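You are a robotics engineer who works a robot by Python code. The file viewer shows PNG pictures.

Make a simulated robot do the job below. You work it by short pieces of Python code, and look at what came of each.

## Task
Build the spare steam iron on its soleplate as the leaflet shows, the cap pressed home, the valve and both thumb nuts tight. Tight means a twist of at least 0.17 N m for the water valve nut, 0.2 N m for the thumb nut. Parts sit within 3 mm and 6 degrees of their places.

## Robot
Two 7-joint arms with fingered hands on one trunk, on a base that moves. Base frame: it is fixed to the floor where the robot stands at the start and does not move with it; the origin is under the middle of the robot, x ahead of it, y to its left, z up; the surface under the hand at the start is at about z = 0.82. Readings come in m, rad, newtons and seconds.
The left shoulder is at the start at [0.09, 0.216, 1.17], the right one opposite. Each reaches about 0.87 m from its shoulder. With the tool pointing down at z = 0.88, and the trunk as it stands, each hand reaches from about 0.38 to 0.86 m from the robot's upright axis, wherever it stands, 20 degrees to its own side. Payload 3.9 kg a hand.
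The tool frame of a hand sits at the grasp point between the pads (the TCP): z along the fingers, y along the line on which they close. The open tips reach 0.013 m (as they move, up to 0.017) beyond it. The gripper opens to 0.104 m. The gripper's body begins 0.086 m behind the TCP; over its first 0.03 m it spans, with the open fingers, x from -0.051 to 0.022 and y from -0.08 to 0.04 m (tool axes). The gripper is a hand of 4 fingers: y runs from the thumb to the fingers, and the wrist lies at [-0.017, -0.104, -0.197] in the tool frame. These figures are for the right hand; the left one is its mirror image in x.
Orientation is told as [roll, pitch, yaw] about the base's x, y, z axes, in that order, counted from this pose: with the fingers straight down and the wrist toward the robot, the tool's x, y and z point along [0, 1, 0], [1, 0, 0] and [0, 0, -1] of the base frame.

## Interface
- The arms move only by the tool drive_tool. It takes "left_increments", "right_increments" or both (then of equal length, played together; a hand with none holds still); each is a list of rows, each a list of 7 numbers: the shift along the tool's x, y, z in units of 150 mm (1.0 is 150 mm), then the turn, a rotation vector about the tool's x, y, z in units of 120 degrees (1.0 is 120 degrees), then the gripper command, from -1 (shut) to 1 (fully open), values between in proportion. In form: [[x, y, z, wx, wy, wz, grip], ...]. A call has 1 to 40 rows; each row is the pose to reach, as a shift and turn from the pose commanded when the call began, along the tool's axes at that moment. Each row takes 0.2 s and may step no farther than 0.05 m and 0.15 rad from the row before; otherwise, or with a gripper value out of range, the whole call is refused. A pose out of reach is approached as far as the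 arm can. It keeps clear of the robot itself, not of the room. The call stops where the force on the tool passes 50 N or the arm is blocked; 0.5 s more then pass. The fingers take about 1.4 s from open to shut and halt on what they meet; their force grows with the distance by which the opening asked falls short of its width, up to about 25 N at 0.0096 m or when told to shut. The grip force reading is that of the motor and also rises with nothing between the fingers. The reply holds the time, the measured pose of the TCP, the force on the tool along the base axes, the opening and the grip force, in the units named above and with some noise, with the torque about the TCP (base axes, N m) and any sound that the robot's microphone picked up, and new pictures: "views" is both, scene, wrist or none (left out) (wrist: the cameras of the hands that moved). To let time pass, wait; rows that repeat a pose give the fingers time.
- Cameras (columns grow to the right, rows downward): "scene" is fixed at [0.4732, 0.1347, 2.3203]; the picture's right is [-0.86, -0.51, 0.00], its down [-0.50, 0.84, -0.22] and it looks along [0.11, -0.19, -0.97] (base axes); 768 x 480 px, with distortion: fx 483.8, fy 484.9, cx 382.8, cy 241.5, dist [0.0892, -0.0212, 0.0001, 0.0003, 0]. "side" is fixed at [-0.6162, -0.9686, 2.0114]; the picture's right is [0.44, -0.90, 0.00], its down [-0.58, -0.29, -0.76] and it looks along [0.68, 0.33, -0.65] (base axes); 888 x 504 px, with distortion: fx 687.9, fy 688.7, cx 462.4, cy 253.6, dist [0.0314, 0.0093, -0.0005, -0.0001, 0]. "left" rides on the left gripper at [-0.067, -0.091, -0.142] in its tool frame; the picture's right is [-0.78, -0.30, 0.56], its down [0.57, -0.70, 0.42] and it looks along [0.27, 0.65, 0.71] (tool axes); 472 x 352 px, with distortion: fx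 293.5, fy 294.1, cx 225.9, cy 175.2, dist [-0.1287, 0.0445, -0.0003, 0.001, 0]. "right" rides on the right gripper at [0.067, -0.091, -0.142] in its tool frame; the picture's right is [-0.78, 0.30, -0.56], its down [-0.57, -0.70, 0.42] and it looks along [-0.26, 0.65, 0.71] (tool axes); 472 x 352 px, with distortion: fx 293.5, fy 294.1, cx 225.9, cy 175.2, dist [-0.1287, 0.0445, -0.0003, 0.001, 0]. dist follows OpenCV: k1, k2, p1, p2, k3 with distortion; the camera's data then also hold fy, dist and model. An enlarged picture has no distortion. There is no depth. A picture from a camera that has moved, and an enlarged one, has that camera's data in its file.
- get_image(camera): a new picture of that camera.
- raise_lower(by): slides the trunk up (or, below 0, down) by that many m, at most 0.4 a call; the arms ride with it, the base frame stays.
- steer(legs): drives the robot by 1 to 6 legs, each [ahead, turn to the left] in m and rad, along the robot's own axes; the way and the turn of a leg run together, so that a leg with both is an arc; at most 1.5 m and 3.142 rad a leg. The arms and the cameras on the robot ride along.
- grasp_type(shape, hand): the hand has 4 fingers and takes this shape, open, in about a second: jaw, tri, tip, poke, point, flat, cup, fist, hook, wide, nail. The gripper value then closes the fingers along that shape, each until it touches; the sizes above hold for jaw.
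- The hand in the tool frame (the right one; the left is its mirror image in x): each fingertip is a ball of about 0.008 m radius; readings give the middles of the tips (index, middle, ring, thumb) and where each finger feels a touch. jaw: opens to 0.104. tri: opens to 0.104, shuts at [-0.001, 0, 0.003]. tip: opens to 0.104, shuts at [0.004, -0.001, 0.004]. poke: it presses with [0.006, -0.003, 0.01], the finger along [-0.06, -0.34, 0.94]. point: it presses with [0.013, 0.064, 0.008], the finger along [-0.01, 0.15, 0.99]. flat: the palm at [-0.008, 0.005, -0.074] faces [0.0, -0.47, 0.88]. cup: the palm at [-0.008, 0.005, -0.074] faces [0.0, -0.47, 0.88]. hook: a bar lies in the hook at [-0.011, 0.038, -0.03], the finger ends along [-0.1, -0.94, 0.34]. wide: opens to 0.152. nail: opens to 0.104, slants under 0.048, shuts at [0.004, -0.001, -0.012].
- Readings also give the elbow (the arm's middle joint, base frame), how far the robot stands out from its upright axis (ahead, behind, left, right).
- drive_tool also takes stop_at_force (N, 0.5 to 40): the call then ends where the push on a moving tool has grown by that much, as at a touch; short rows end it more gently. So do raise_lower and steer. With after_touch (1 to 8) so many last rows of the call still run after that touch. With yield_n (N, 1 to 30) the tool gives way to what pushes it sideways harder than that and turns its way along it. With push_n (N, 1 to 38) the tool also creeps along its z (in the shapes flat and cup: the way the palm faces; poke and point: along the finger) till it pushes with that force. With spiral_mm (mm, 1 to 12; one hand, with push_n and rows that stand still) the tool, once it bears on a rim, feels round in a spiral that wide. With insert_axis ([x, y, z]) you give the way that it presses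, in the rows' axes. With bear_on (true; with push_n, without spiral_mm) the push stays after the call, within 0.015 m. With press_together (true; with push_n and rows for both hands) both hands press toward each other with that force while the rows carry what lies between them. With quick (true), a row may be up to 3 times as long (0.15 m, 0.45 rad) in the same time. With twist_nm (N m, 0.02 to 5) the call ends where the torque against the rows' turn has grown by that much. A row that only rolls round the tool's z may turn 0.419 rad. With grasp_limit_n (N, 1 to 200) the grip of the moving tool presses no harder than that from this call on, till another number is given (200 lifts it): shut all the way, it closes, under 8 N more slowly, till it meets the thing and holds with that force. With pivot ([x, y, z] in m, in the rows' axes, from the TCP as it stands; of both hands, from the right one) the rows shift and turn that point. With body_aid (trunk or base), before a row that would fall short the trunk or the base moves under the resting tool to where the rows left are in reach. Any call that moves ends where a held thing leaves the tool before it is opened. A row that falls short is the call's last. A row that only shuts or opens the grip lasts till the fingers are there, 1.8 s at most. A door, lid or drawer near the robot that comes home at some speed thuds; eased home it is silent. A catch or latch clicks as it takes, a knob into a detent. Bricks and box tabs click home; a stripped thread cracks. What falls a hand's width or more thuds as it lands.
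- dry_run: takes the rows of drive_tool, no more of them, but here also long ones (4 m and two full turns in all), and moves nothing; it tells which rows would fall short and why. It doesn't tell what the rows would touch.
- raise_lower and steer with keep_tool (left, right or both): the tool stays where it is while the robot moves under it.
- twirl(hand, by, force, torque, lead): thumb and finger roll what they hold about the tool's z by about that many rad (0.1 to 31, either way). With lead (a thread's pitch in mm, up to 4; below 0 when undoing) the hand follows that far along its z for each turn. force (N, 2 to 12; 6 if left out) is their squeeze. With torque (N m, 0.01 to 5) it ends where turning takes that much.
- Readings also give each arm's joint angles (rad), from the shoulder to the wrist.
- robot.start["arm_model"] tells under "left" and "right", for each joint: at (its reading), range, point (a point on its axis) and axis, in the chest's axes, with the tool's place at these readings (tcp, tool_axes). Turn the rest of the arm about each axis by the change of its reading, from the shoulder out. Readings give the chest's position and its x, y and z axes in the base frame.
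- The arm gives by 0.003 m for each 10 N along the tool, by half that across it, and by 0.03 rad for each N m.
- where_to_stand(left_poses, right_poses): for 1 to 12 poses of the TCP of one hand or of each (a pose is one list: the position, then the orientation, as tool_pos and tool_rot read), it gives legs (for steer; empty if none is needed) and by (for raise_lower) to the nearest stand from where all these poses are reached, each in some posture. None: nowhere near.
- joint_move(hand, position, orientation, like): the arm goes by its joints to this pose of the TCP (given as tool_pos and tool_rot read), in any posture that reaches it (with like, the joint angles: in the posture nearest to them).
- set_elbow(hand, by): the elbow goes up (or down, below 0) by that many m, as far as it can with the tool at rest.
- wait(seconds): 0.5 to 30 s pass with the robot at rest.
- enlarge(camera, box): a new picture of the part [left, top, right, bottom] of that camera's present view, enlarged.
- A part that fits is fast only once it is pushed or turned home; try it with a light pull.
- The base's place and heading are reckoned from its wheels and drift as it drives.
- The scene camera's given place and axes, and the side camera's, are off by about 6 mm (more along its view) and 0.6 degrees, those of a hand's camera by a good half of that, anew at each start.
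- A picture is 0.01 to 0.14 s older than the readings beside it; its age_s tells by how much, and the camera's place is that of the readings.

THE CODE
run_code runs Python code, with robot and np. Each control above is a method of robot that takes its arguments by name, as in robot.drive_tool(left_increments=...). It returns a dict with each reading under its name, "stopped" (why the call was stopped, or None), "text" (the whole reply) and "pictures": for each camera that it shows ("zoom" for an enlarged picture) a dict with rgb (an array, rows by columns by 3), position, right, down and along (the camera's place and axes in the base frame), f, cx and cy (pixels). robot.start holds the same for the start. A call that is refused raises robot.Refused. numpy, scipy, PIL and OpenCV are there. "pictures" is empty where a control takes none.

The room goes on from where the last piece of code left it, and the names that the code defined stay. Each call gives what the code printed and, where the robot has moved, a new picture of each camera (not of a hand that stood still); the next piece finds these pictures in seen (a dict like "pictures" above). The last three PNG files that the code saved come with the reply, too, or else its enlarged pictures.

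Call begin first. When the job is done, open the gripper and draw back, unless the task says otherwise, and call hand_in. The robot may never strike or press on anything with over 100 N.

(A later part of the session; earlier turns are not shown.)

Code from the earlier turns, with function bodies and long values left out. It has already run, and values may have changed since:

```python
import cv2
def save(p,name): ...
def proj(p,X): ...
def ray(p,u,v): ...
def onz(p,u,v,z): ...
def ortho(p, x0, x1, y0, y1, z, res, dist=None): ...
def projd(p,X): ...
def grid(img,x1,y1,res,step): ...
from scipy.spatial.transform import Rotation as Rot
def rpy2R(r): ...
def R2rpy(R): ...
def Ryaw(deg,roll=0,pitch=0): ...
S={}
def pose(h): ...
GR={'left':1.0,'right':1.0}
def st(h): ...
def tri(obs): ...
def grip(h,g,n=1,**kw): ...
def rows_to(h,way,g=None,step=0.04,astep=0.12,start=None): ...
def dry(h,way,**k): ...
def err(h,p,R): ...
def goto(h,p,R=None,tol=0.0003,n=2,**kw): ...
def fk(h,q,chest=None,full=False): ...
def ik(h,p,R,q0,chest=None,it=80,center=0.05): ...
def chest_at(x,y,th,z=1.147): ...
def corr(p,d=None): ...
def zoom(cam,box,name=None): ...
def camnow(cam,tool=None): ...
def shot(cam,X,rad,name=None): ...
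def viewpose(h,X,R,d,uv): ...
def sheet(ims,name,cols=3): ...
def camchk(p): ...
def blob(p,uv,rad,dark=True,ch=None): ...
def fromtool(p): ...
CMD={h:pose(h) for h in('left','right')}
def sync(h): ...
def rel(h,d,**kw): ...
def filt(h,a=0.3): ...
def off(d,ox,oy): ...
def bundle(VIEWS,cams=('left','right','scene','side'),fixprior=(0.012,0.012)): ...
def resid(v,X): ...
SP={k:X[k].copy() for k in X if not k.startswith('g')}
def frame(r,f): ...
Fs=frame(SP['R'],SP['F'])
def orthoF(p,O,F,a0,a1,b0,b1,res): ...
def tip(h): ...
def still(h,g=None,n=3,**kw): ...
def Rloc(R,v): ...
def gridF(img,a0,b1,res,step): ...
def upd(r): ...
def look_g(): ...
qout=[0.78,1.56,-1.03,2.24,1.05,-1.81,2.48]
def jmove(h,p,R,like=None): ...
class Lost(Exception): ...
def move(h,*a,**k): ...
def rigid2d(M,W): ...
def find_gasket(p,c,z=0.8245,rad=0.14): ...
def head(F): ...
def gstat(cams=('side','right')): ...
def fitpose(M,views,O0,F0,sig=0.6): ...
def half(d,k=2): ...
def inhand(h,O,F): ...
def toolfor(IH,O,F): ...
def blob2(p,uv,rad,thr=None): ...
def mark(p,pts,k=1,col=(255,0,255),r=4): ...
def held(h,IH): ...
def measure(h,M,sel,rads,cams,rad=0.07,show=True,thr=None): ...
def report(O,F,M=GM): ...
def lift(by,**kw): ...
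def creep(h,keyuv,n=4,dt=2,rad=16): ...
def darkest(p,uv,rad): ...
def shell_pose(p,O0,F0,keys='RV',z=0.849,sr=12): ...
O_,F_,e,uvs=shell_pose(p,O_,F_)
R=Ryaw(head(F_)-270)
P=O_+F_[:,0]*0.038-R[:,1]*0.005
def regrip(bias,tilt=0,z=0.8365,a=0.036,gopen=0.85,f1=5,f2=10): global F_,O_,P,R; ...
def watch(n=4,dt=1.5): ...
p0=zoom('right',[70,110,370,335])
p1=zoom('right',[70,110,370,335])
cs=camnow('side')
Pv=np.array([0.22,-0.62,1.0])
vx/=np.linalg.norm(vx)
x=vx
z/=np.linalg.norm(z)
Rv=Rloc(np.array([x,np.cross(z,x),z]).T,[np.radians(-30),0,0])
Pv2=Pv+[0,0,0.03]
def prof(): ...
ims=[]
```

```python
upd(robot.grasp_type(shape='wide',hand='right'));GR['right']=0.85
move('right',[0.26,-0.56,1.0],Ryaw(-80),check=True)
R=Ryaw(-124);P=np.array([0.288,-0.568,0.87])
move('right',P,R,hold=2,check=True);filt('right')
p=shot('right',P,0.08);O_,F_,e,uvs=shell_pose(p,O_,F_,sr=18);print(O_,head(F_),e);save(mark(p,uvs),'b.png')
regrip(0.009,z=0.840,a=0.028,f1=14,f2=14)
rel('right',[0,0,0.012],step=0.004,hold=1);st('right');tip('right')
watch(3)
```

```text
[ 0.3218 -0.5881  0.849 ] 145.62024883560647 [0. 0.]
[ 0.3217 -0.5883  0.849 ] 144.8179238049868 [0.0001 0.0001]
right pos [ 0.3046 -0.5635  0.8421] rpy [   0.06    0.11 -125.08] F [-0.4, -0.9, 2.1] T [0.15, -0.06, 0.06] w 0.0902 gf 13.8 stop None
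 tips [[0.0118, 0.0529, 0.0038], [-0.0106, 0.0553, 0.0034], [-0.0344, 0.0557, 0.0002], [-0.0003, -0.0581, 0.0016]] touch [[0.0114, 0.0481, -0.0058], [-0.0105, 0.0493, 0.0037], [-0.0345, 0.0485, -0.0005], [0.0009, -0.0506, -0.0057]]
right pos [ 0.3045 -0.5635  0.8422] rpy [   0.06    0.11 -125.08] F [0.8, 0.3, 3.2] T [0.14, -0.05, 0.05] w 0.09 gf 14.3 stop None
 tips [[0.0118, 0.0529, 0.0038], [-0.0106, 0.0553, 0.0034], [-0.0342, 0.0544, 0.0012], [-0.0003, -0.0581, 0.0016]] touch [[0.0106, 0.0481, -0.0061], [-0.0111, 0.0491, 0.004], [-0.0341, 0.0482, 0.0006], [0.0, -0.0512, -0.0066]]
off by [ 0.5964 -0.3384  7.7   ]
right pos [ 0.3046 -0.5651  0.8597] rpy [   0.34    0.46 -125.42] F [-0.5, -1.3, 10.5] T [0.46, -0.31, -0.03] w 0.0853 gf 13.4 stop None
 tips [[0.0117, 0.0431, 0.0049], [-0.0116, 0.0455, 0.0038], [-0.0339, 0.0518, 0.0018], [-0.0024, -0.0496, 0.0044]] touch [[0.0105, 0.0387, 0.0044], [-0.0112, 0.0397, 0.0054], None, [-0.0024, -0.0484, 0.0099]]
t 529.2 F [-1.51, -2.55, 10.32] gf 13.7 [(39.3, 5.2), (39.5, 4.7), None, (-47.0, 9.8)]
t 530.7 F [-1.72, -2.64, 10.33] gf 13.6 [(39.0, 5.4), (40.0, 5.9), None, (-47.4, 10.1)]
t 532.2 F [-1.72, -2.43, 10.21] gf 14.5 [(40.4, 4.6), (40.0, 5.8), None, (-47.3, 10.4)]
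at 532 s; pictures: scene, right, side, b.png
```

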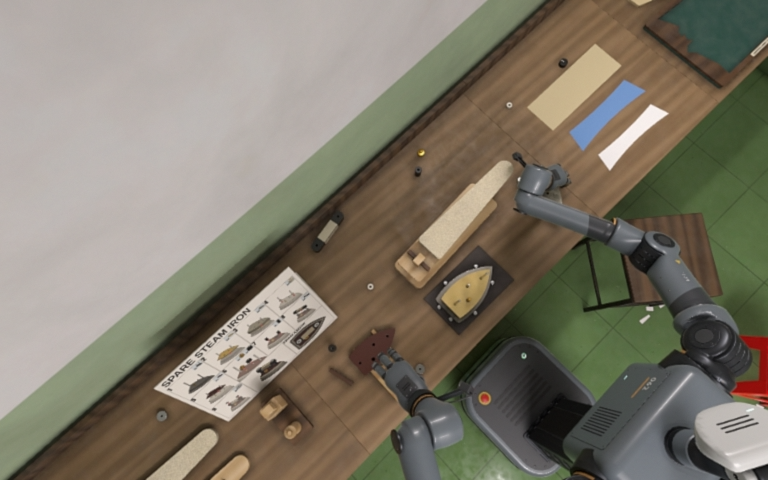

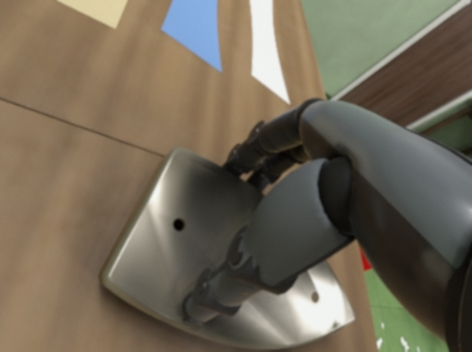

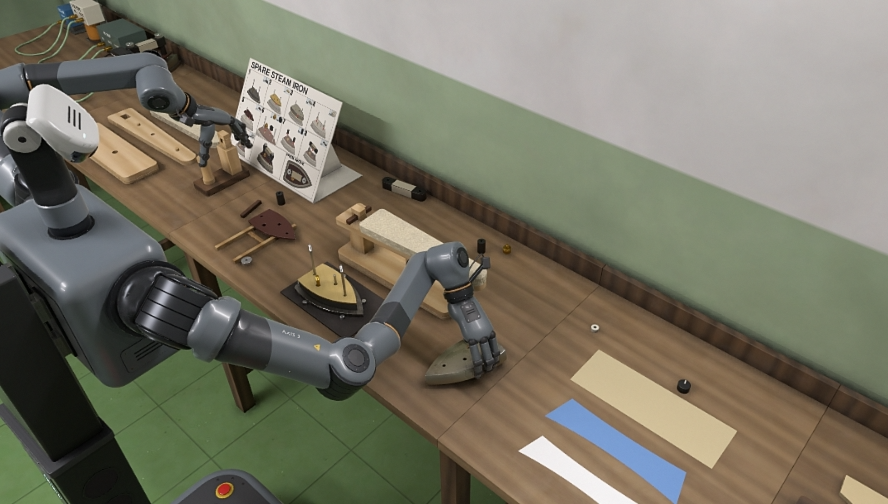

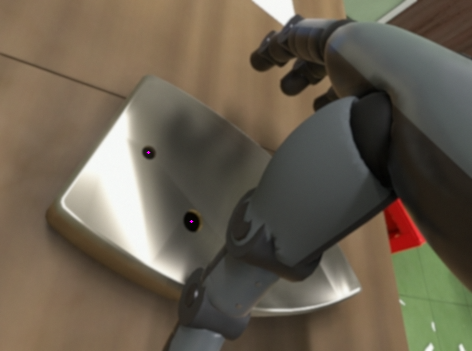

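```python
still('right',g=-1,n=4,grasp_limit_n=3);st('right');tip('right')
still('right',g=0.3,n=3);still('right',g=0.8,n=4,grasp_limit_n=200);st('right')
rel('right',[0,0,0.03],step=0.01)
move('right',[0.20,-0.66,1.0],Ryaw(-15),via=[([0.25,-0.58,0.96],Ryaw(-100))],check=True,hold=2);filt('right')
sa=shot('scene',[0.28,-0.45,0.84],0.2);sb=shot('side',[0.28,-0.45,0.84],0.16,'b.png')
Oj=SP['R'].copy();Oj[2]=0.828
save(gridF(orthoF(sa,Oj,Fs,-0.08,0.62,-0.16,0.16,0.0005),-0.08,0.16,0.0005,0.02),'a.png')
p=shot('scene',[0.28,-0.55,0.84],0.1);O_,F_,e,uvs=shell_pose(p,O_+[0.005,0.008,0],F_,keys='RVPF',sr=12);print(O_,head(F_),e);save(mark(p,uvs),'c.png')
```

```text
right pos [ 0.3036 -0.5641  0.8588] rpy [   0.4     0.52 -125.31] F [-1.1, -2.9, 8.0] T [0.3, -0.22, 0.03] w 0.0811 gf 3.0 stop None
 tips [[0.0107, 0.0423, 0.0039], [-0.0116, 0.0455, 0.0038], [-0.0333, 0.0517, 0.0001], [-0.0008, -0.052, 0.0028]] touch [[0.0095, 0.0378, 0.0043], [-0.0112, 0.0391, 0.005], None, [-0.0007, -0.0502, 0.0086]]
right pos [ 0.304  -0.5664  0.8602] rpy [   0.23    0.74 -125.31] F [0.3, -0.8, 0.2] T [-0.01, -0.02, 0.02] w 0.1363 gf 0.0 stop None
resync right [-0.0036 -1.6384  8.2   ]
off by [-0.5036  2.8616 -7.3   ]
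resync right [-0.5036  2.8616 -7.3   ]
[ 0.3343 -0.5696  0.849 ] 148.17001067066428 [0.0008 0.0007 0.0005 0.0005]
at 542 s; pictures: scene, right, side, b.png, a.png, c.png
```

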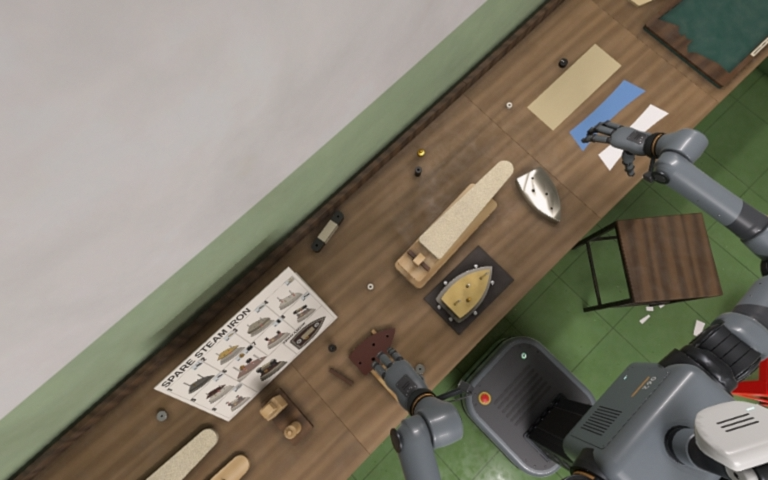

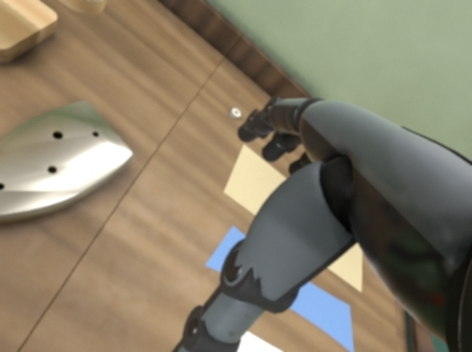

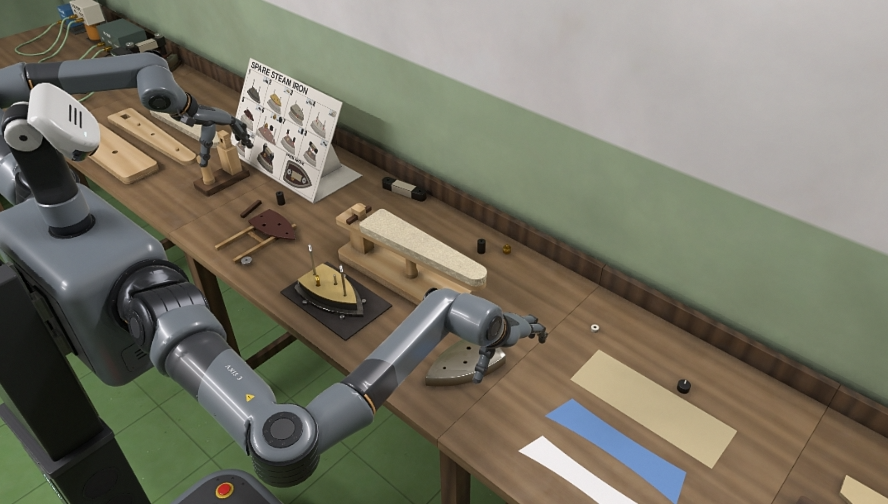

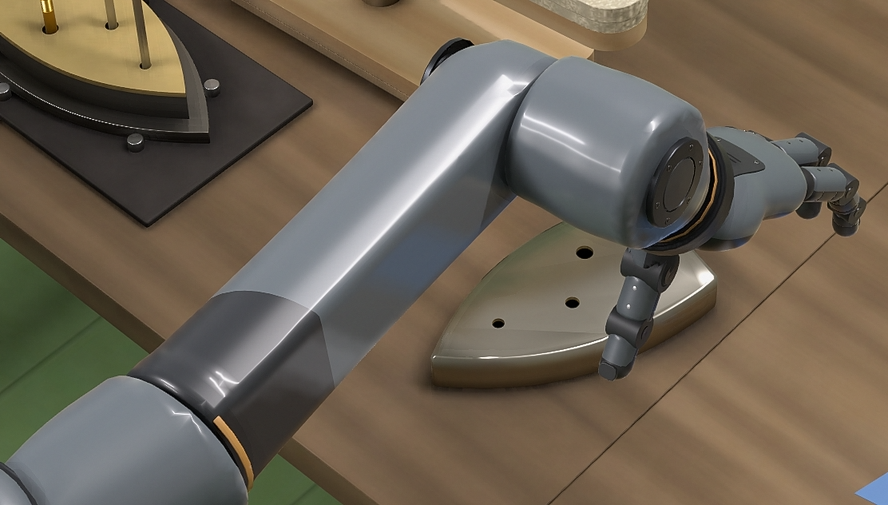

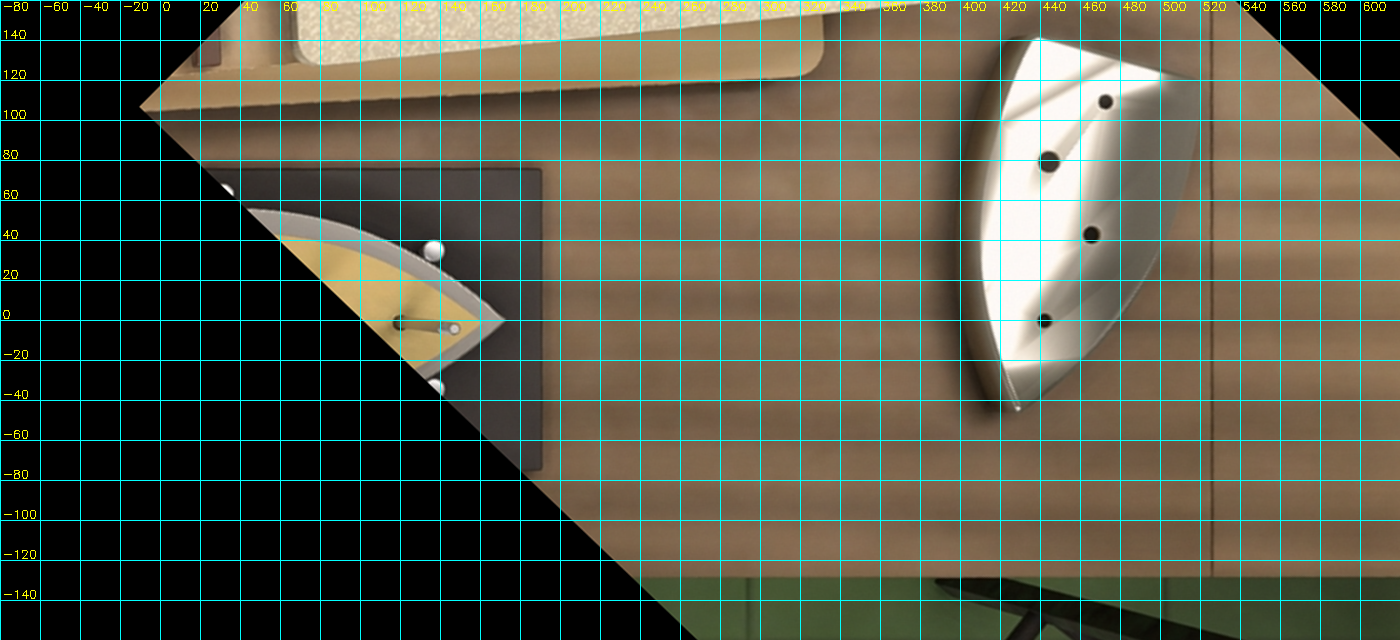

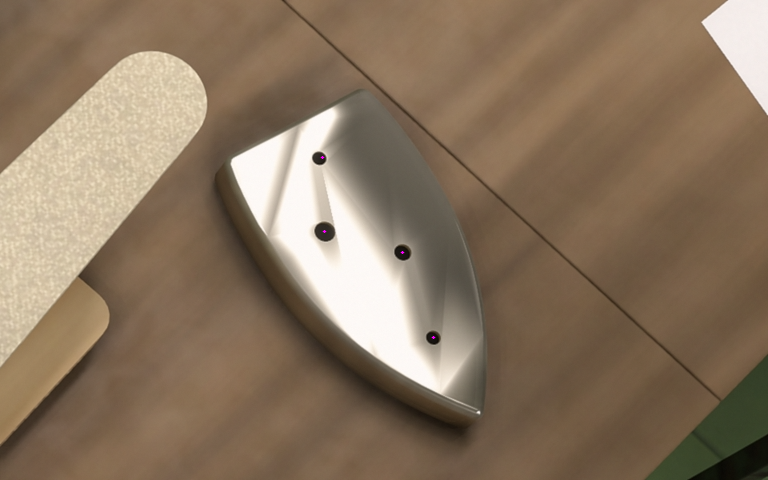

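```python
def W(a,b,z): w=SP['R']+Fs[:,0]*a+Fs[:,1]*b;w[2]=z;return w
for P_,yaw in[(W(0.231,-0.03,0.84),-105.6),(W(0.231,-0.03,0.99),-105.6),(W(0.239,-0.03,0.843),74.4)]:
    q,e,m=ik('right',P_,Ryaw(yaw),qout if yaw<0 else S['right_joint angles']);print(P_,round(e,4),round(m,2),q.round(2),fk('right',q,full=True)[2][3])
R=Ryaw(head(F_)-90);P=O_+F_[:,0]*0.042;P[2]=0.843
move('right',P+[0,0,0.04],R,via=[(P+[-0.02,-0.03,0.1],R)],g=0.7,hold=1,check=True);filt('right')
move('right',P,R,step=0.005)
still('right',g=-1,n=8,grasp_limit_n=3);st('right');tip('right')
move('right',W(0.40,-0.037,0.8435),Ryaw(74.4),step=0.01,astep=0.05,check=True)
move('right',W(0.26,-0.037,0.8435),step=0.01,check=True);st('right');tip('right')
```

```text
[ 0.2639 -0.3087  0.84  ] 0.007 0.0 [ 0.78  0.8  -1.25  1.93  0.8  -2.01  2.83] [ 0.0266 -0.4438  1.0973]
[ 0.2639 -0.3087  0.99  ] 0.0011 0.0 [ 1.68  1.06 -1.76  2.19  1.52 -1.77  3.  ] [ 0.0656 -0.451   1.325 ]
[ 0.2617 -0.3164  0.843 ] 0.0 0.6 [ 0.38  1.08 -0.64  1.91  1.61 -1.11 -1.  ] [-0.0892 -0.4938  1.1055]
right pos [ 0.298  -0.5481  0.844 ] rpy [-0.34 -0.17 58.16] F [0.6, -0.3, 0.4] T [-0.02, -0.03, -0.01] w 0.1042 gf 2.6 stop None
 tips [[0.0112, 0.0422, 0.0045], [-0.0112, 0.0449, 0.0039], [-0.0335, 0.0479, 0.0008], [-0.0003, -0.0775, -0.0064]] touch [[0.0099, 0.0362, 0.004], None, None, None]
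STOPPED stopped in row 4 (right hand): the held thing left the tool; the commanded pose is now the measured one
Traceback (most recent call last):
  File "code67", line 9, in <module>
    move('right',W(0.40,-0.037,0.8435),Ryaw(74.4),step=0.01,astep=0.05,check=True)
    ~~~~^^^^^^^^^^^^^^^^^^^^^^^^^^^^^^^^^^^^^^^^^^^^^^^^^^^^^^^^^^^^^^^^^^^^^^^^^^
  File "code35", line 6, in move
    if r['stopped'] and 'stop_at_force' not in k and 'twist_nm' not in k and 'spiral_mm' not in k: raise Lost(r['stopped'])
                                                                                                   ^^^^^^^^^^^^^^^^^^^^^^^^
Lost: stopped in row 4 (right hand): the held thing left the tool; the commanded pose is now the measured one
at 552 s; pictures: scene, right, side
```

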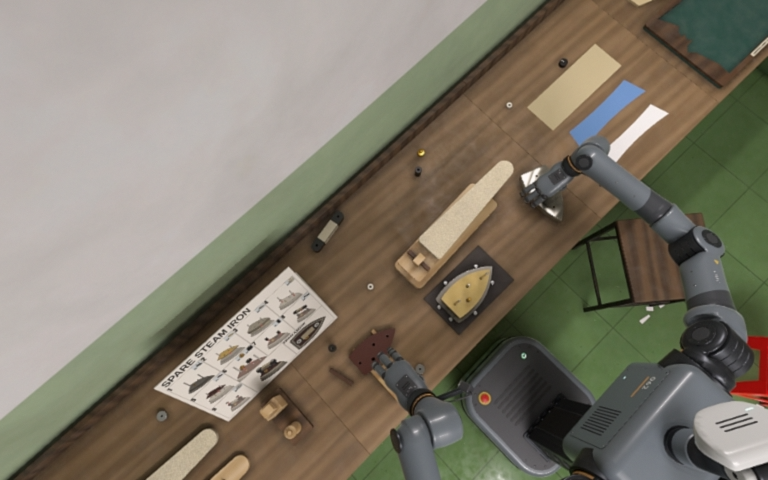

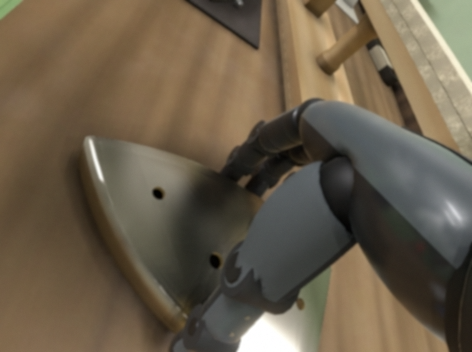

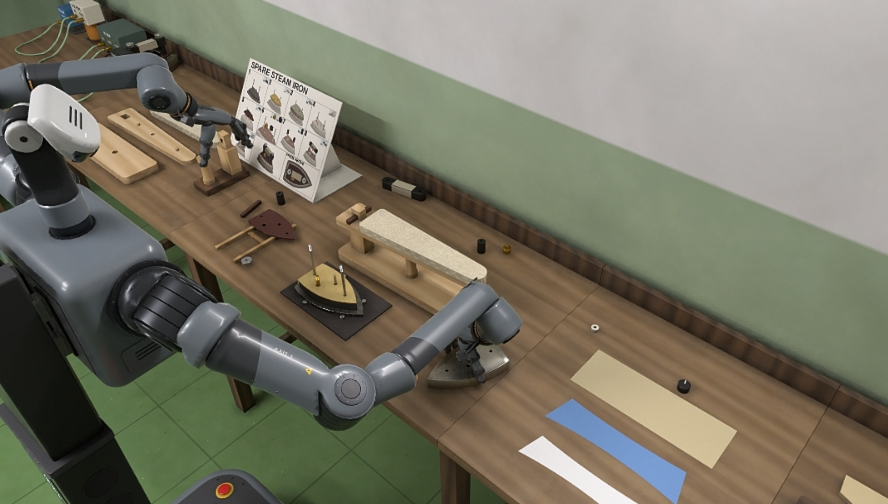

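```python
still('right',g=0.85,n=4,grasp_limit_n=200);st('right');tip('right')
rel('right',[0,0,0.04],step=0.01,hold=1);filt('right')
p=shot('right',CMD['right'][0],0.09);O_,F_,e,uvs=shell_pose(p,O_,F_,keys='PF',sr=18);print(O_,head(F_),e);save(mark(p,uvs),'b.png')
qdown=[0.1,0.2,0.04,1.87,-0.45,-1.88,1.3]
for cz in(1.12,1.23,1.33,1.42):
  for q0 in(qout,qdown):
    o=[]
    for z in(0.84,0.9,0.99):
        q,e,m=ik('right',W(0.231,-0.03,z),Ryaw(-105.6),q0,chest_at(-0.145,0,-0.254,cz));o.append((round(float(e),3),round(float(m),2)))
    print(cz,q0 is qout,o)
for cz in(1.12,1.23,1.33):
    o=[]
    for z,yaw,a,b in((0.84,-105.6,0.231,-0.03),(0.99,-105.6,0.231,-0.03),(0.99,-15.6,0.05,0),(0.86,-15.6,0.05,0)):
        q,e,m=ik('left',W(a,b,z),Ryaw(yaw),[0.8,0.9,-0.5,1.5,-1.5,0.5,-2.8],chest_at(-0.145,0,-0.254,cz));o.append((round(float(e),3),round(float(m),2)))
    print('left',cz,o)
```

```text
right pos [ 0.2814 -0.5341  0.8426] rpy [-0.11  0.11 60.96] F [0.1, 0.4, -0.5] T [0.01, -0.03, 0.0] w 0.142 gf 0.1 stop None
 tips [[0.0141, 0.0774, -0.0094], [-0.0106, 0.0769, -0.0081], [-0.0368, 0.0779, -0.012], [-0.0009, -0.0795, -0.0121]] touch None
[ 0.3281 -0.5832  0.849 ] 144.68969115307448 [0.0003 0.0003]
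1.12 True [(0.006, 0.0), (0.0, 0.02), (0.0, 0.12)]
1.12 False [(0.011, 0.0), (0.052, 0.0), (0.101, 0.0)]
1.23 True [(0.006, 0.0), (0.0, 0.0), (0.0, 0.0)]
1.23 False [(0.0, 0.07), (0.001, 0.0), (0.039, 0.0)]
1.33 True [(0.0, 0.21), (0.006, 0.0), (0.0, 0.02)]
1.33 False [(0.0, 0.24), (0.0, 0.14), (0.0, 0.0)]
1.42 True [(0.0, 0.36), (0.0, 0.27), (0.006, 0.0)]
1.42 False [(0.0, 0.32), (0.0, 0.29), (0.0, 0.14)]
left 1.12 [(0.232, 0.0), (0.192, 0.0), (0.0, 0.64), (0.0, 0.65)]
left 1.23 [(0.295, 0.0), (0.218, 0.0), (0.0, 0.64), (0.0, 0.57)]
left 1.33 [(0.427, 0.0), (0.261, 0.0), (0.0, 0.63), (0.0, 0.4)]
at 556 s; pictures: scene, right, side, b.png
```

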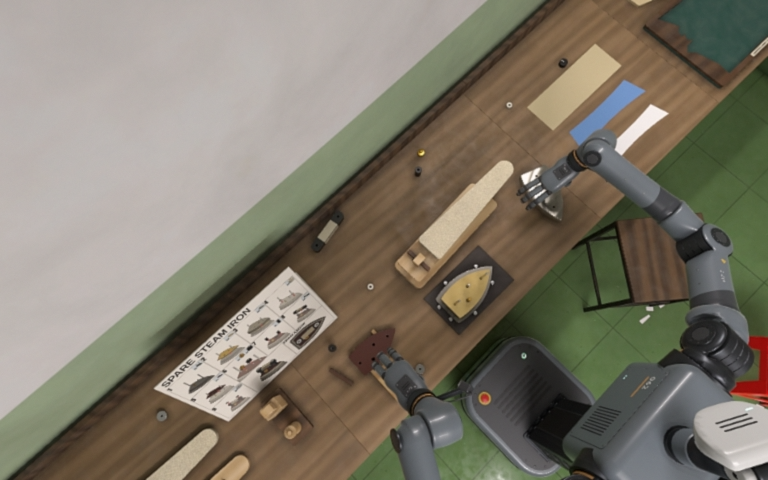

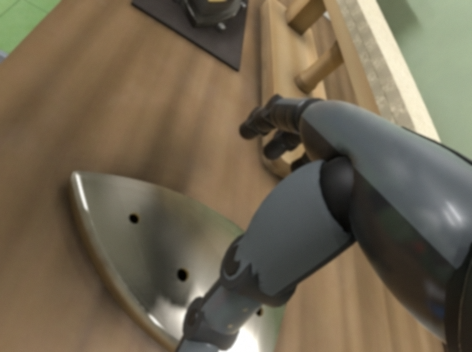

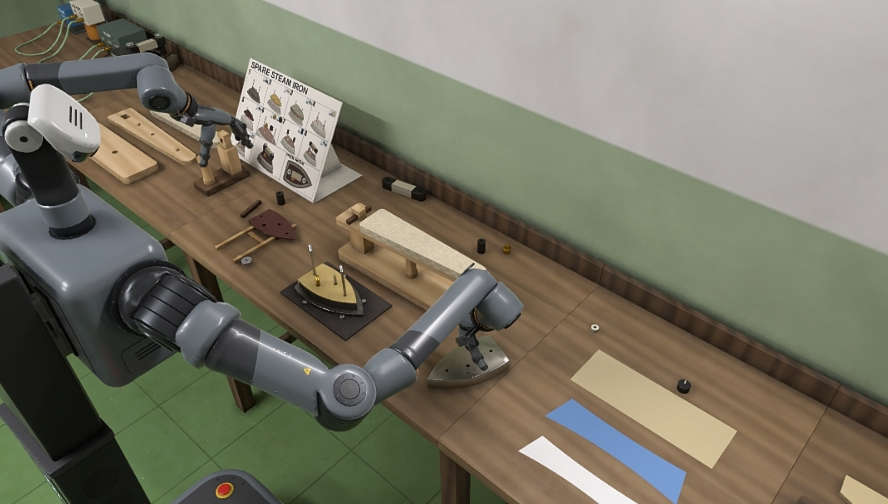

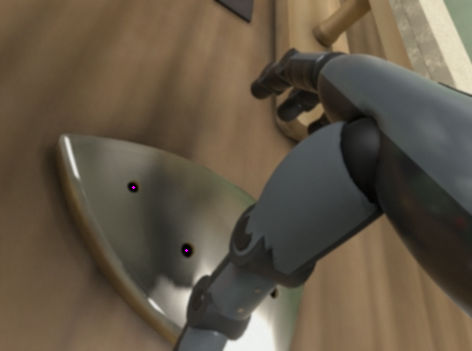

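```python
print('jig top',tri([(sa,proj(sa,W(0.1905,0.0755,0.828))),(sb,(313,101))]))
R=Ryaw(head(F_)-90);P=O_+F_[:,0]*0.042;P[2]=0.8405
move('right',P+[0,0,0.035],R,g=0.7,step=0.01)
move('right',P,R,step=0.005)
still('right',g=-1,n=6,grasp_limit_n=9);st('right');tip('right')
move('right',W(0.41,-0.037,0.8425),Ryaw(74.4),step=0.012,astep=0.06,check=True)
move('right',W(0.27,-0.037,0.8425),step=0.012,check=True);st('right');tip('right')
p=shot('right',CMD['right'][0],0.09,'a.png')
```

```text
jig top (array([ 0.3761, -0.2989,  0.8245]), array([0.0001, 0.0001]))
right pos [ 0.2945 -0.5583  0.8422] rpy [-0.11  0.   54.83] F [0.0, 1.5, 3.7] T [0.14, -0.06, 0.09] w 0.0928 gf 9.0 stop None
 tips [[0.0121, 0.0565, 0.0035], [-0.0106, 0.0537, 0.004], [-0.0341, 0.053, -0.0001], [0.0002, -0.0593, 0.0015]] touch [[0.0109, 0.0474, -0.0053], [-0.0114, 0.0483, 0.0038], [-0.0338, 0.0462, -0.0002], [-0.0003, -0.0509, -0.0058]]
right pos [ 0.247  -0.3453  0.8438] rpy [-0.34  0.23 74.48] F [-1.1, -1.3, 5.0] T [-0.08, 0.01, -0.03] w 0.0957 gf 9.0 stop None
 tips [[0.0121, 0.0565, 0.0035], [-0.0114, 0.0529, 0.0046], [-0.0344, 0.0531, 0.0016], [0.0011, -0.0598, 0.0018]] touch [[0.0111, 0.0479, -0.0056], [-0.0111, 0.0471, 0.005], [-0.0327, 0.047, 0.0008], [0.001, -0.0508, -0.0044]]
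at 568 s; pictures: scene, right, side, a.png
```

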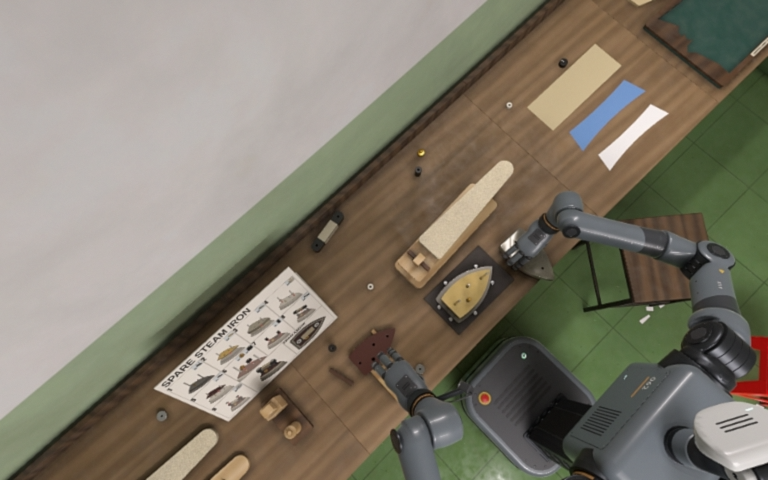

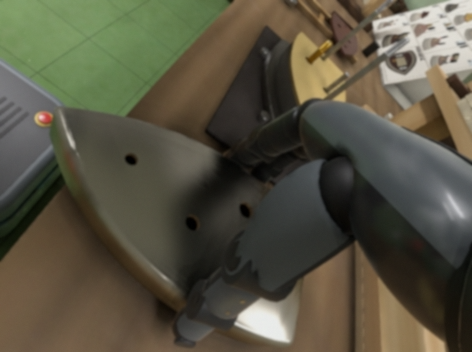

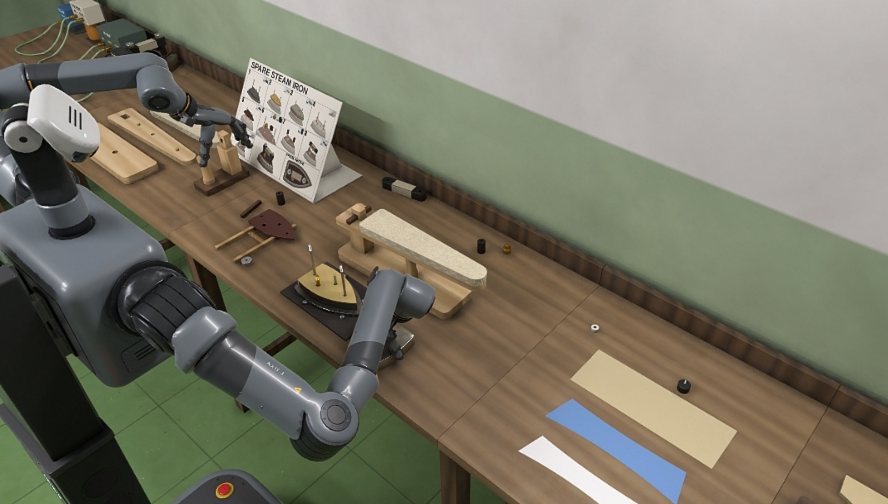

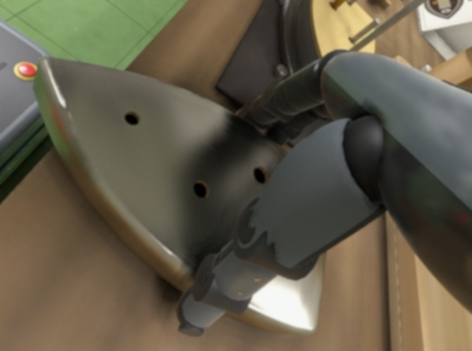

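```python
move('right',W(0.262,-0.048,0.8425),step=0.005)
move('right',W(0.236,-0.048,0.8425),step=0.002,stop_at_force=3);st('right');print((pose('right')[0]-SP['R'])@Fs)
still('right',g=0.55,n=4,grasp_limit_n=200)
rel('right',[0,0,0.05],step=0.01)
move('right',W(0.34,-0.05,0.97),Ryaw(20),check=True)
lift(0.17)
move('right',W(0.34,-0.06,1.02),Ryaw(-60),check=True,hold=2);filt('right');print(S['right_joint angles'],S['right_elbow'],S['chest position'])
O_=W(0.24,-0.006,0.849);F_=Rot.from_euler('z',164.4,degrees=True).as_matrix()
p=shot('scene',W(0.22,-0.04,0.84),0.1);O_,F_,e,uvs=shell_pose(p,O_,F_,keys='RVPF',sr=14);print(O_,(O_-SP['R'])@Fs,head(F_),e);save(mark(p,uvs),'c.png')
```

```text
STOPPED stopped in row 10 (right hand): the force on the tool changed by as much as was asked; the commanded pose now lies on the row's line, as far along as the tool got
right pos [ 0.2408 -0.3198  0.8439] rpy [-0.34  0.11 74.48] F [1.0, -0.2, 4.1] T [-0.08, -0.02, 0.0] w 0.0976 gf 9.2 stop stopped in row 10 (right hand): the force on the tool changed by as much as was asked; the commanded pose now lies on the row's line, as far along as the tool got
[ 0.2479 -0.0492 -0.1143]
[-0.162, 0.661, -0.438, 2.189, -0.126, -1.587, 1.379] [-0.1973, -0.3897, 1.1644] [-0.1472, -0.0002, 1.3984]
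[ 0.2814 -0.3327  0.849 ] [ 0.2494 -0.0067 -0.1092] 163.36609656837464 [0.0002 0.0001 0.0001 0.0003]
at 583 s; pictures: scene, right, left, side, c.png
```

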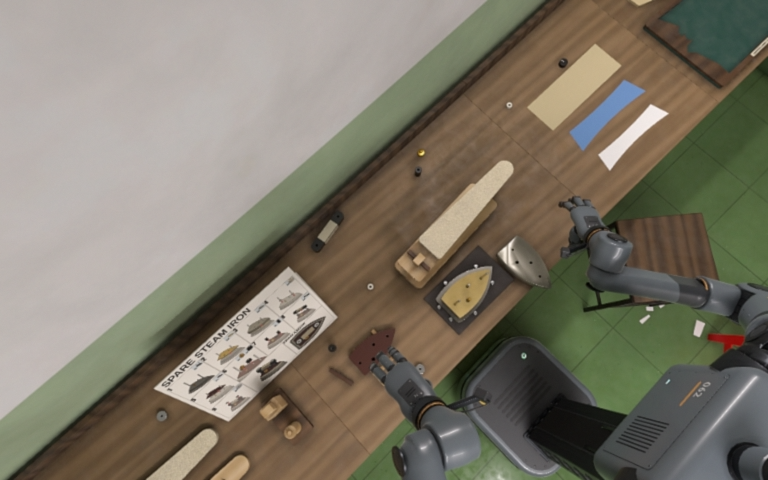

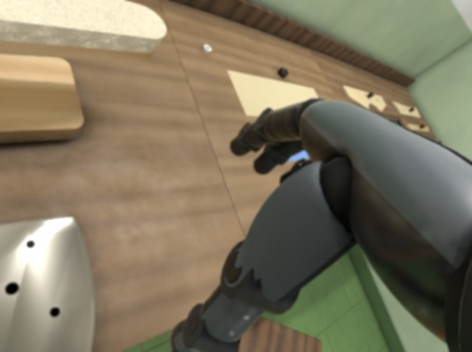

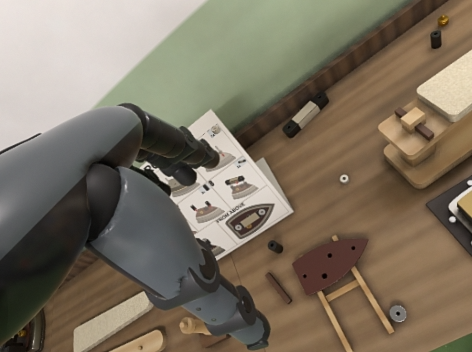

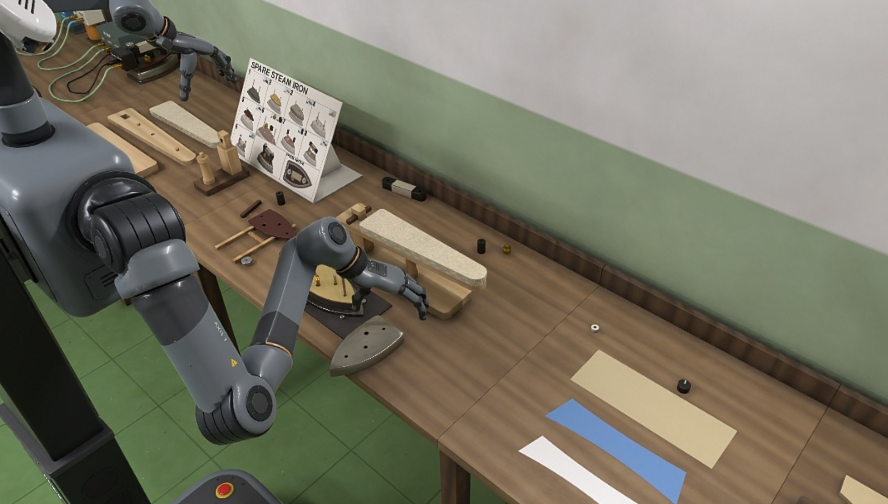

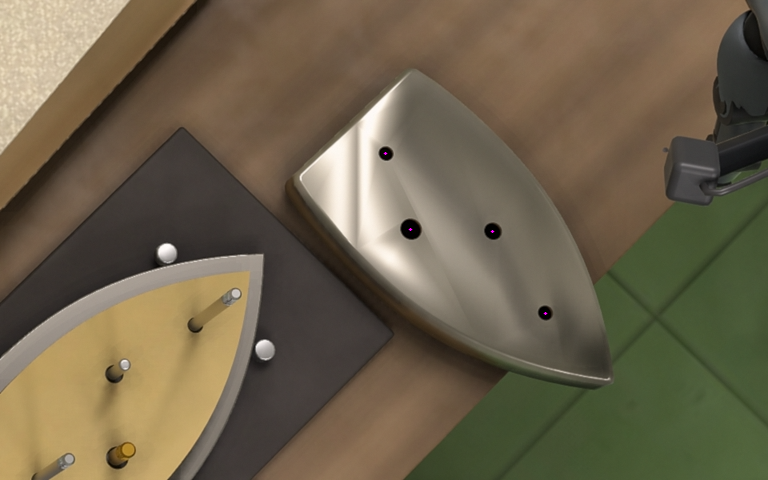

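```python
R=Ryaw(-105.6);P=W(0.230,-0.0465,0.8385)
move('right',P+[0,0,0.04],R,g=0.95,via=[(W(0.28,-0.05,0.96),R)],hold=1,check=True);filt('right');print(S['right_joint angles'],S['right_elbow'])
move('right',P,R,step=0.004,stop_at_force=3);st('right')
if not S['stopped']:
    still('right',g=-1,n=6,grasp_limit_n=12);st('right');tip('right')
    still('right',n=4);st('right');tip('right')
p=shot('right',CMD['right'][0],0.09,'a.png')
```

```text
[0.129, 0.108, -0.607, 1.407, -0.365, -1.829, 2.162] [-0.0787, -0.2604, 1.115]
right pos [ 0.2476 -0.302   0.8385] rpy [  -0.06   -0.11 -105.48] F [0.2, 0.2, -0.2] T [0.02, -0.02, 0.0] w 0.1472 gf 0.0 stop None
right pos [ 0.2477 -0.3023  0.839 ] rpy [   0.      0.   -105.48] F [-0.3, -0.5, -0.7] T [0.0, 0.0, -0.02] w 0.1316 gf 0.0 stop None
 tips [[0.0138, 0.0745, -0.0081], [-0.0112, 0.0733, -0.0042], [-0.0363, 0.0666, -0.0044], [-0.0006, -0.0676, -0.002]] touch None
right pos [ 0.2471 -0.303   0.84  ] rpy [   0.      0.   -105.48] F [-1.4, 0.0, 0.2] T [-0.01, 0.03, -0.02] w 0.1156 gf 0.0 stop None
 tips [[0.0142, 0.0705, -0.0037], [-0.0106, 0.0694, -0.001], [-0.0356, 0.0641, -0.0019], [0.001, -0.0584, 0.0004]] touch None
at 597 s; pictures: scene, right, side, a.png
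```

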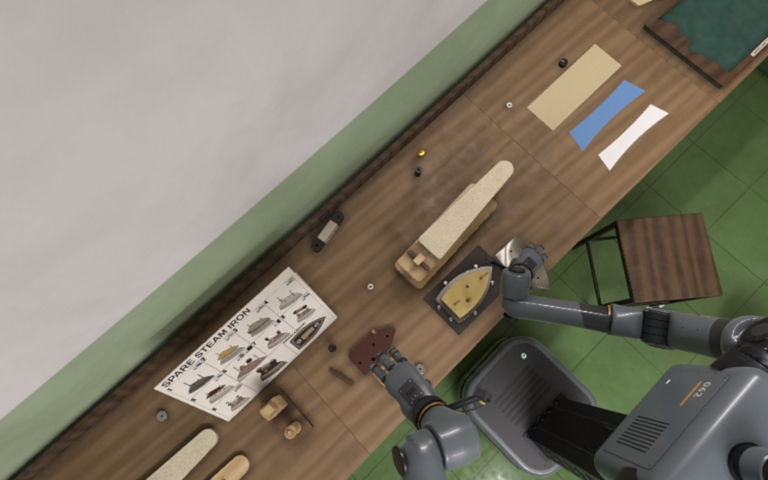

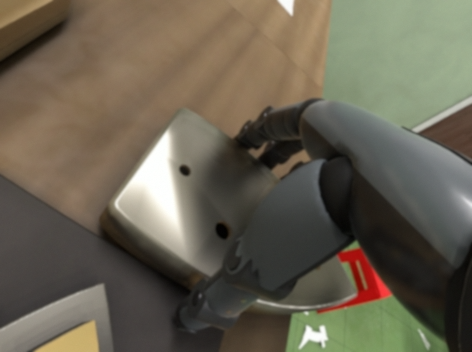

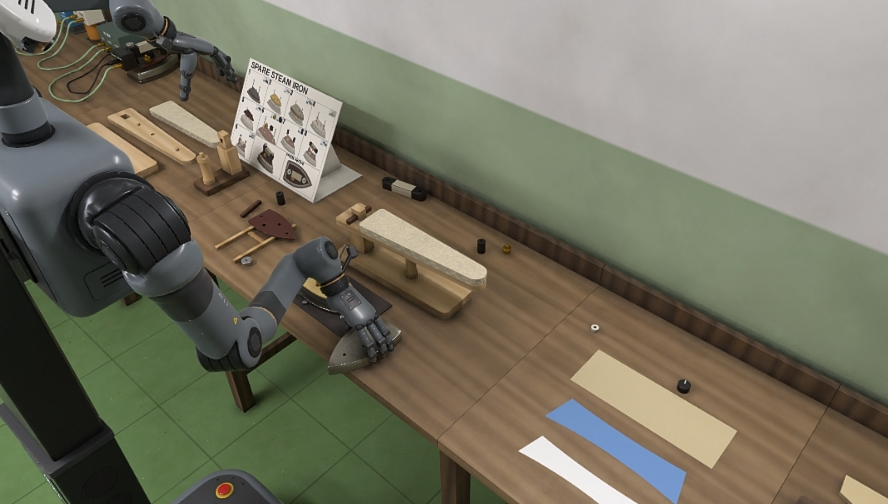

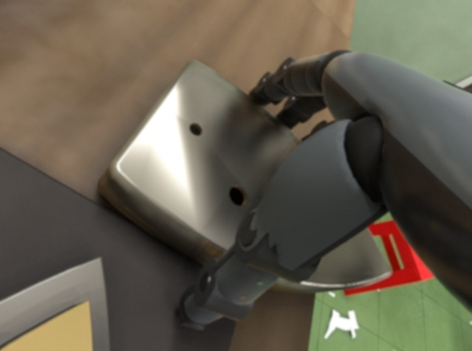

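```python
for i in range(4):
    still('right',n=3);st('right');tip('right')
p=shot('right',CMD['right'][0],0.09,'a.png')
```

```text
right pos [ 0.2479 -0.3059  0.841 ] rpy [  -0.06   -0.29 -105.71] F [-1.3, -5.0, 5.4] T [0.02, -0.06, -0.06] w 0.1053 gf 12.0 stop None
 tips [[0.0127, 0.0649, -0.0012], [-0.0116, 0.0634, 0.0017], [-0.0354, 0.061, -0.0001], [0.0002, -0.0495, 0.0044]] touch [[0.0132, 0.0586, -0.0072], [-0.0095, 0.0578, 0.0003], [-0.0335, 0.0535, -0.0025], [0.0005, -0.0405, -0.0071]]
right pos [ 0.2479 -0.3058  0.841 ] rpy [  -0.06   -0.29 -105.71] F [-1.7, -5.0, 4.7] T [0.03, 0.0, -0.04] w 0.1048 gf 11.9 stop None
 tips [[0.0127, 0.0649, -0.0012], [-0.0116, 0.0634, 0.0017], [-0.0354, 0.061, -0.0001], [0.0002, -0.0495, 0.0044]] touch [[0.0128, 0.0591, -0.0075], [-0.01, 0.0575, 0.0011], [-0.0329, 0.0551, -0.0024], [0.001, -0.0394, -0.007]]
right pos [ 0.2462 -0.3061  0.8405] rpy [  -0.11   -0.4  -105.71] F [-1.2, -3.5, 3.6] T [-0.19, 0.05, 0.03] w 0.1021 gf 12.0 stop None
 tips [[0.0127, 0.0649, -0.0012], [-0.0116, 0.0634, 0.0017], [-0.0354, 0.061, -0.0001], [0.0009, -0.0474, 0.0036]] touch [[0.013, 0.0594, -0.0066], [-0.0097, 0.0582, 0.0007], [-0.0327, 0.0541, -0.002], [0.0017, -0.0414, -0.0064]]
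right pos [ 0.2461 -0.3061  0.8404] rpy [  -0.11   -0.52 -105.54] F [-2.3, -3.8, 2.7] T [-0.2, 0.0, -0.03] w 0.1018 gf 11.8 stop None
 tips [[0.0127, 0.0649, -0.0012], [-0.0116, 0.0634, 0.0017], [-0.0354, 0.061, -0.0001], [0.0009, -0.0474, 0.0036]] touch [[0.0131, 0.0587, -0.007], [-0.0101, 0.058, 0.001], [-0.0334, 0.0537, -0.002], [0.0019, -0.0406, -0.0068]]
at 600 s; pictures: scene, right, side, a.png
```

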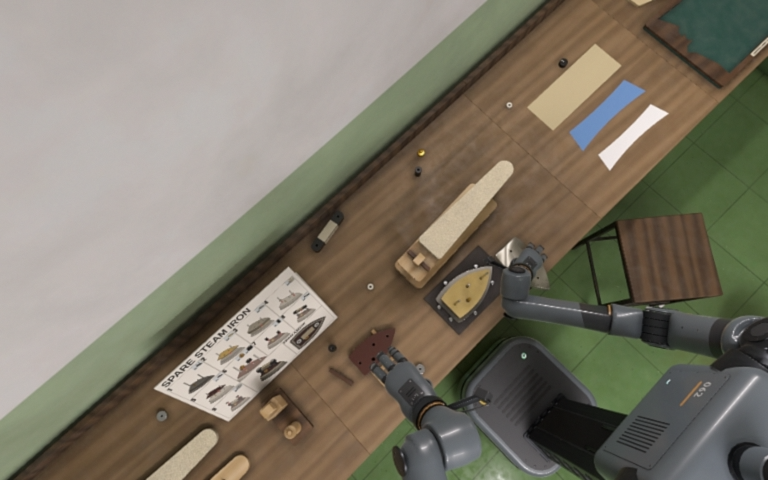

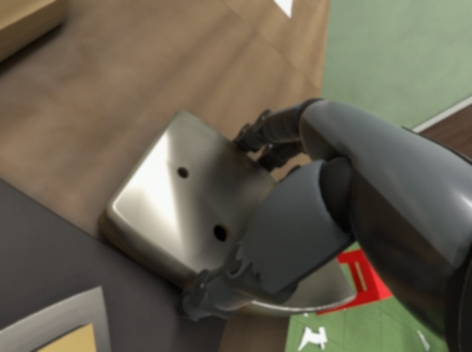

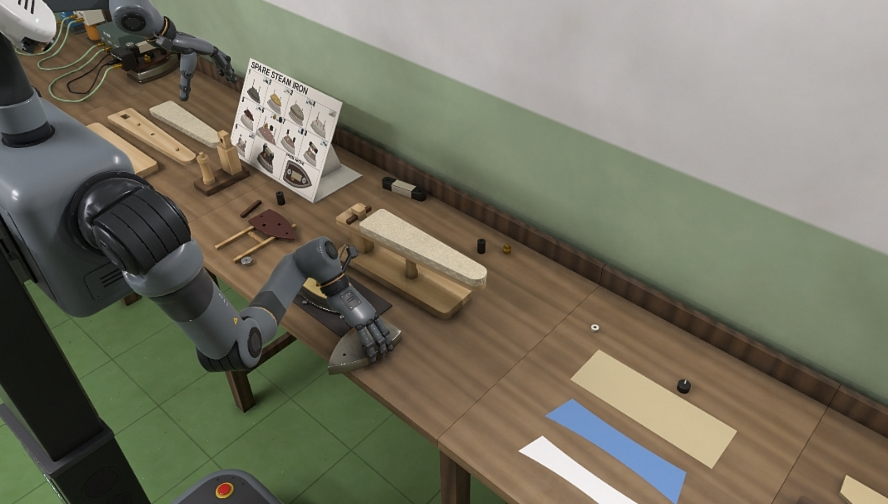

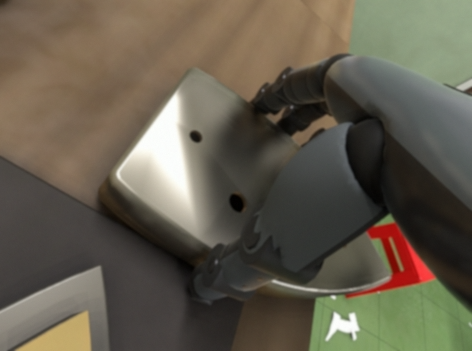

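```python
rel('right',Fs[:,0]*0.008+[0,0,0.002],step=0.003)
rel('right',[0,0,0.010],step=0.003,hold=1);st('right');tip('right')
p1=zoom('right',[70,90,370,315]);watch(4,1.5);tip('right')
sheet([p1,zoom('right',[70,90,370,315])],'a.png',2)
```

```text
right pos [ 0.2466 -0.312   0.8514] rpy [  -0.06   -0.06 -105.48] F [0.5, 0.4, -1.3] T [0.01, -0.02, -0.02] w 0.1019 gf 12.1 stop None
 tips [[0.0127, 0.0641, -0.0001], [-0.0107, 0.0633, 0.0006], [-0.0342, 0.0604, 0.0003], [0.0003, -0.049, 0.0044]] touch [[0.0133, 0.0575, -0.0031], [-0.0097, 0.0568, 0.0008], [-0.0325, 0.0544, -0.0007], [0.0014, -0.0404, -0.0064]]
t 603.7 F [0.05, 0.09, -1.42] gf 12.3 [(59.2, 0.5), (56.7, 1.1), (54.3, -0.5), (-41.4, -5.6)]
t 605.2 F [-0.18, 0.02, -1.26] gf 11.8 [(58.9, 0.2), (58.8, 0.4), (54.0, -0.8), (-41.5, -3.3)]
t 606.7 F [-0.09, -0.21, -0.33] gf 12.0 [(57.8, -0.2), (57.0, 1.9), (52.4, 1.5), (-40.7, 4.6)]
t 608.2 F [-0.21, -0.16, 0.43] gf 12.3 [(58.2, 1.2), (57.3, 2.1), (53.5, 1.2), (-40.4, 4.6)]
 tips [[0.0128, 0.0646, 0.0], [-0.0107, 0.0629, 0.0007], [-0.035, 0.0583, 0.0014], [0.0003, -0.0478, 0.0053]] touch [[0.0133, 0.0582, 0.0012], [-0.0105, 0.0573, 0.0021], [-0.0328, 0.0535, 0.0012], [0.0013, -0.0404, 0.0046]]
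at 608 s; pictures: scene, right, side, a.png
```

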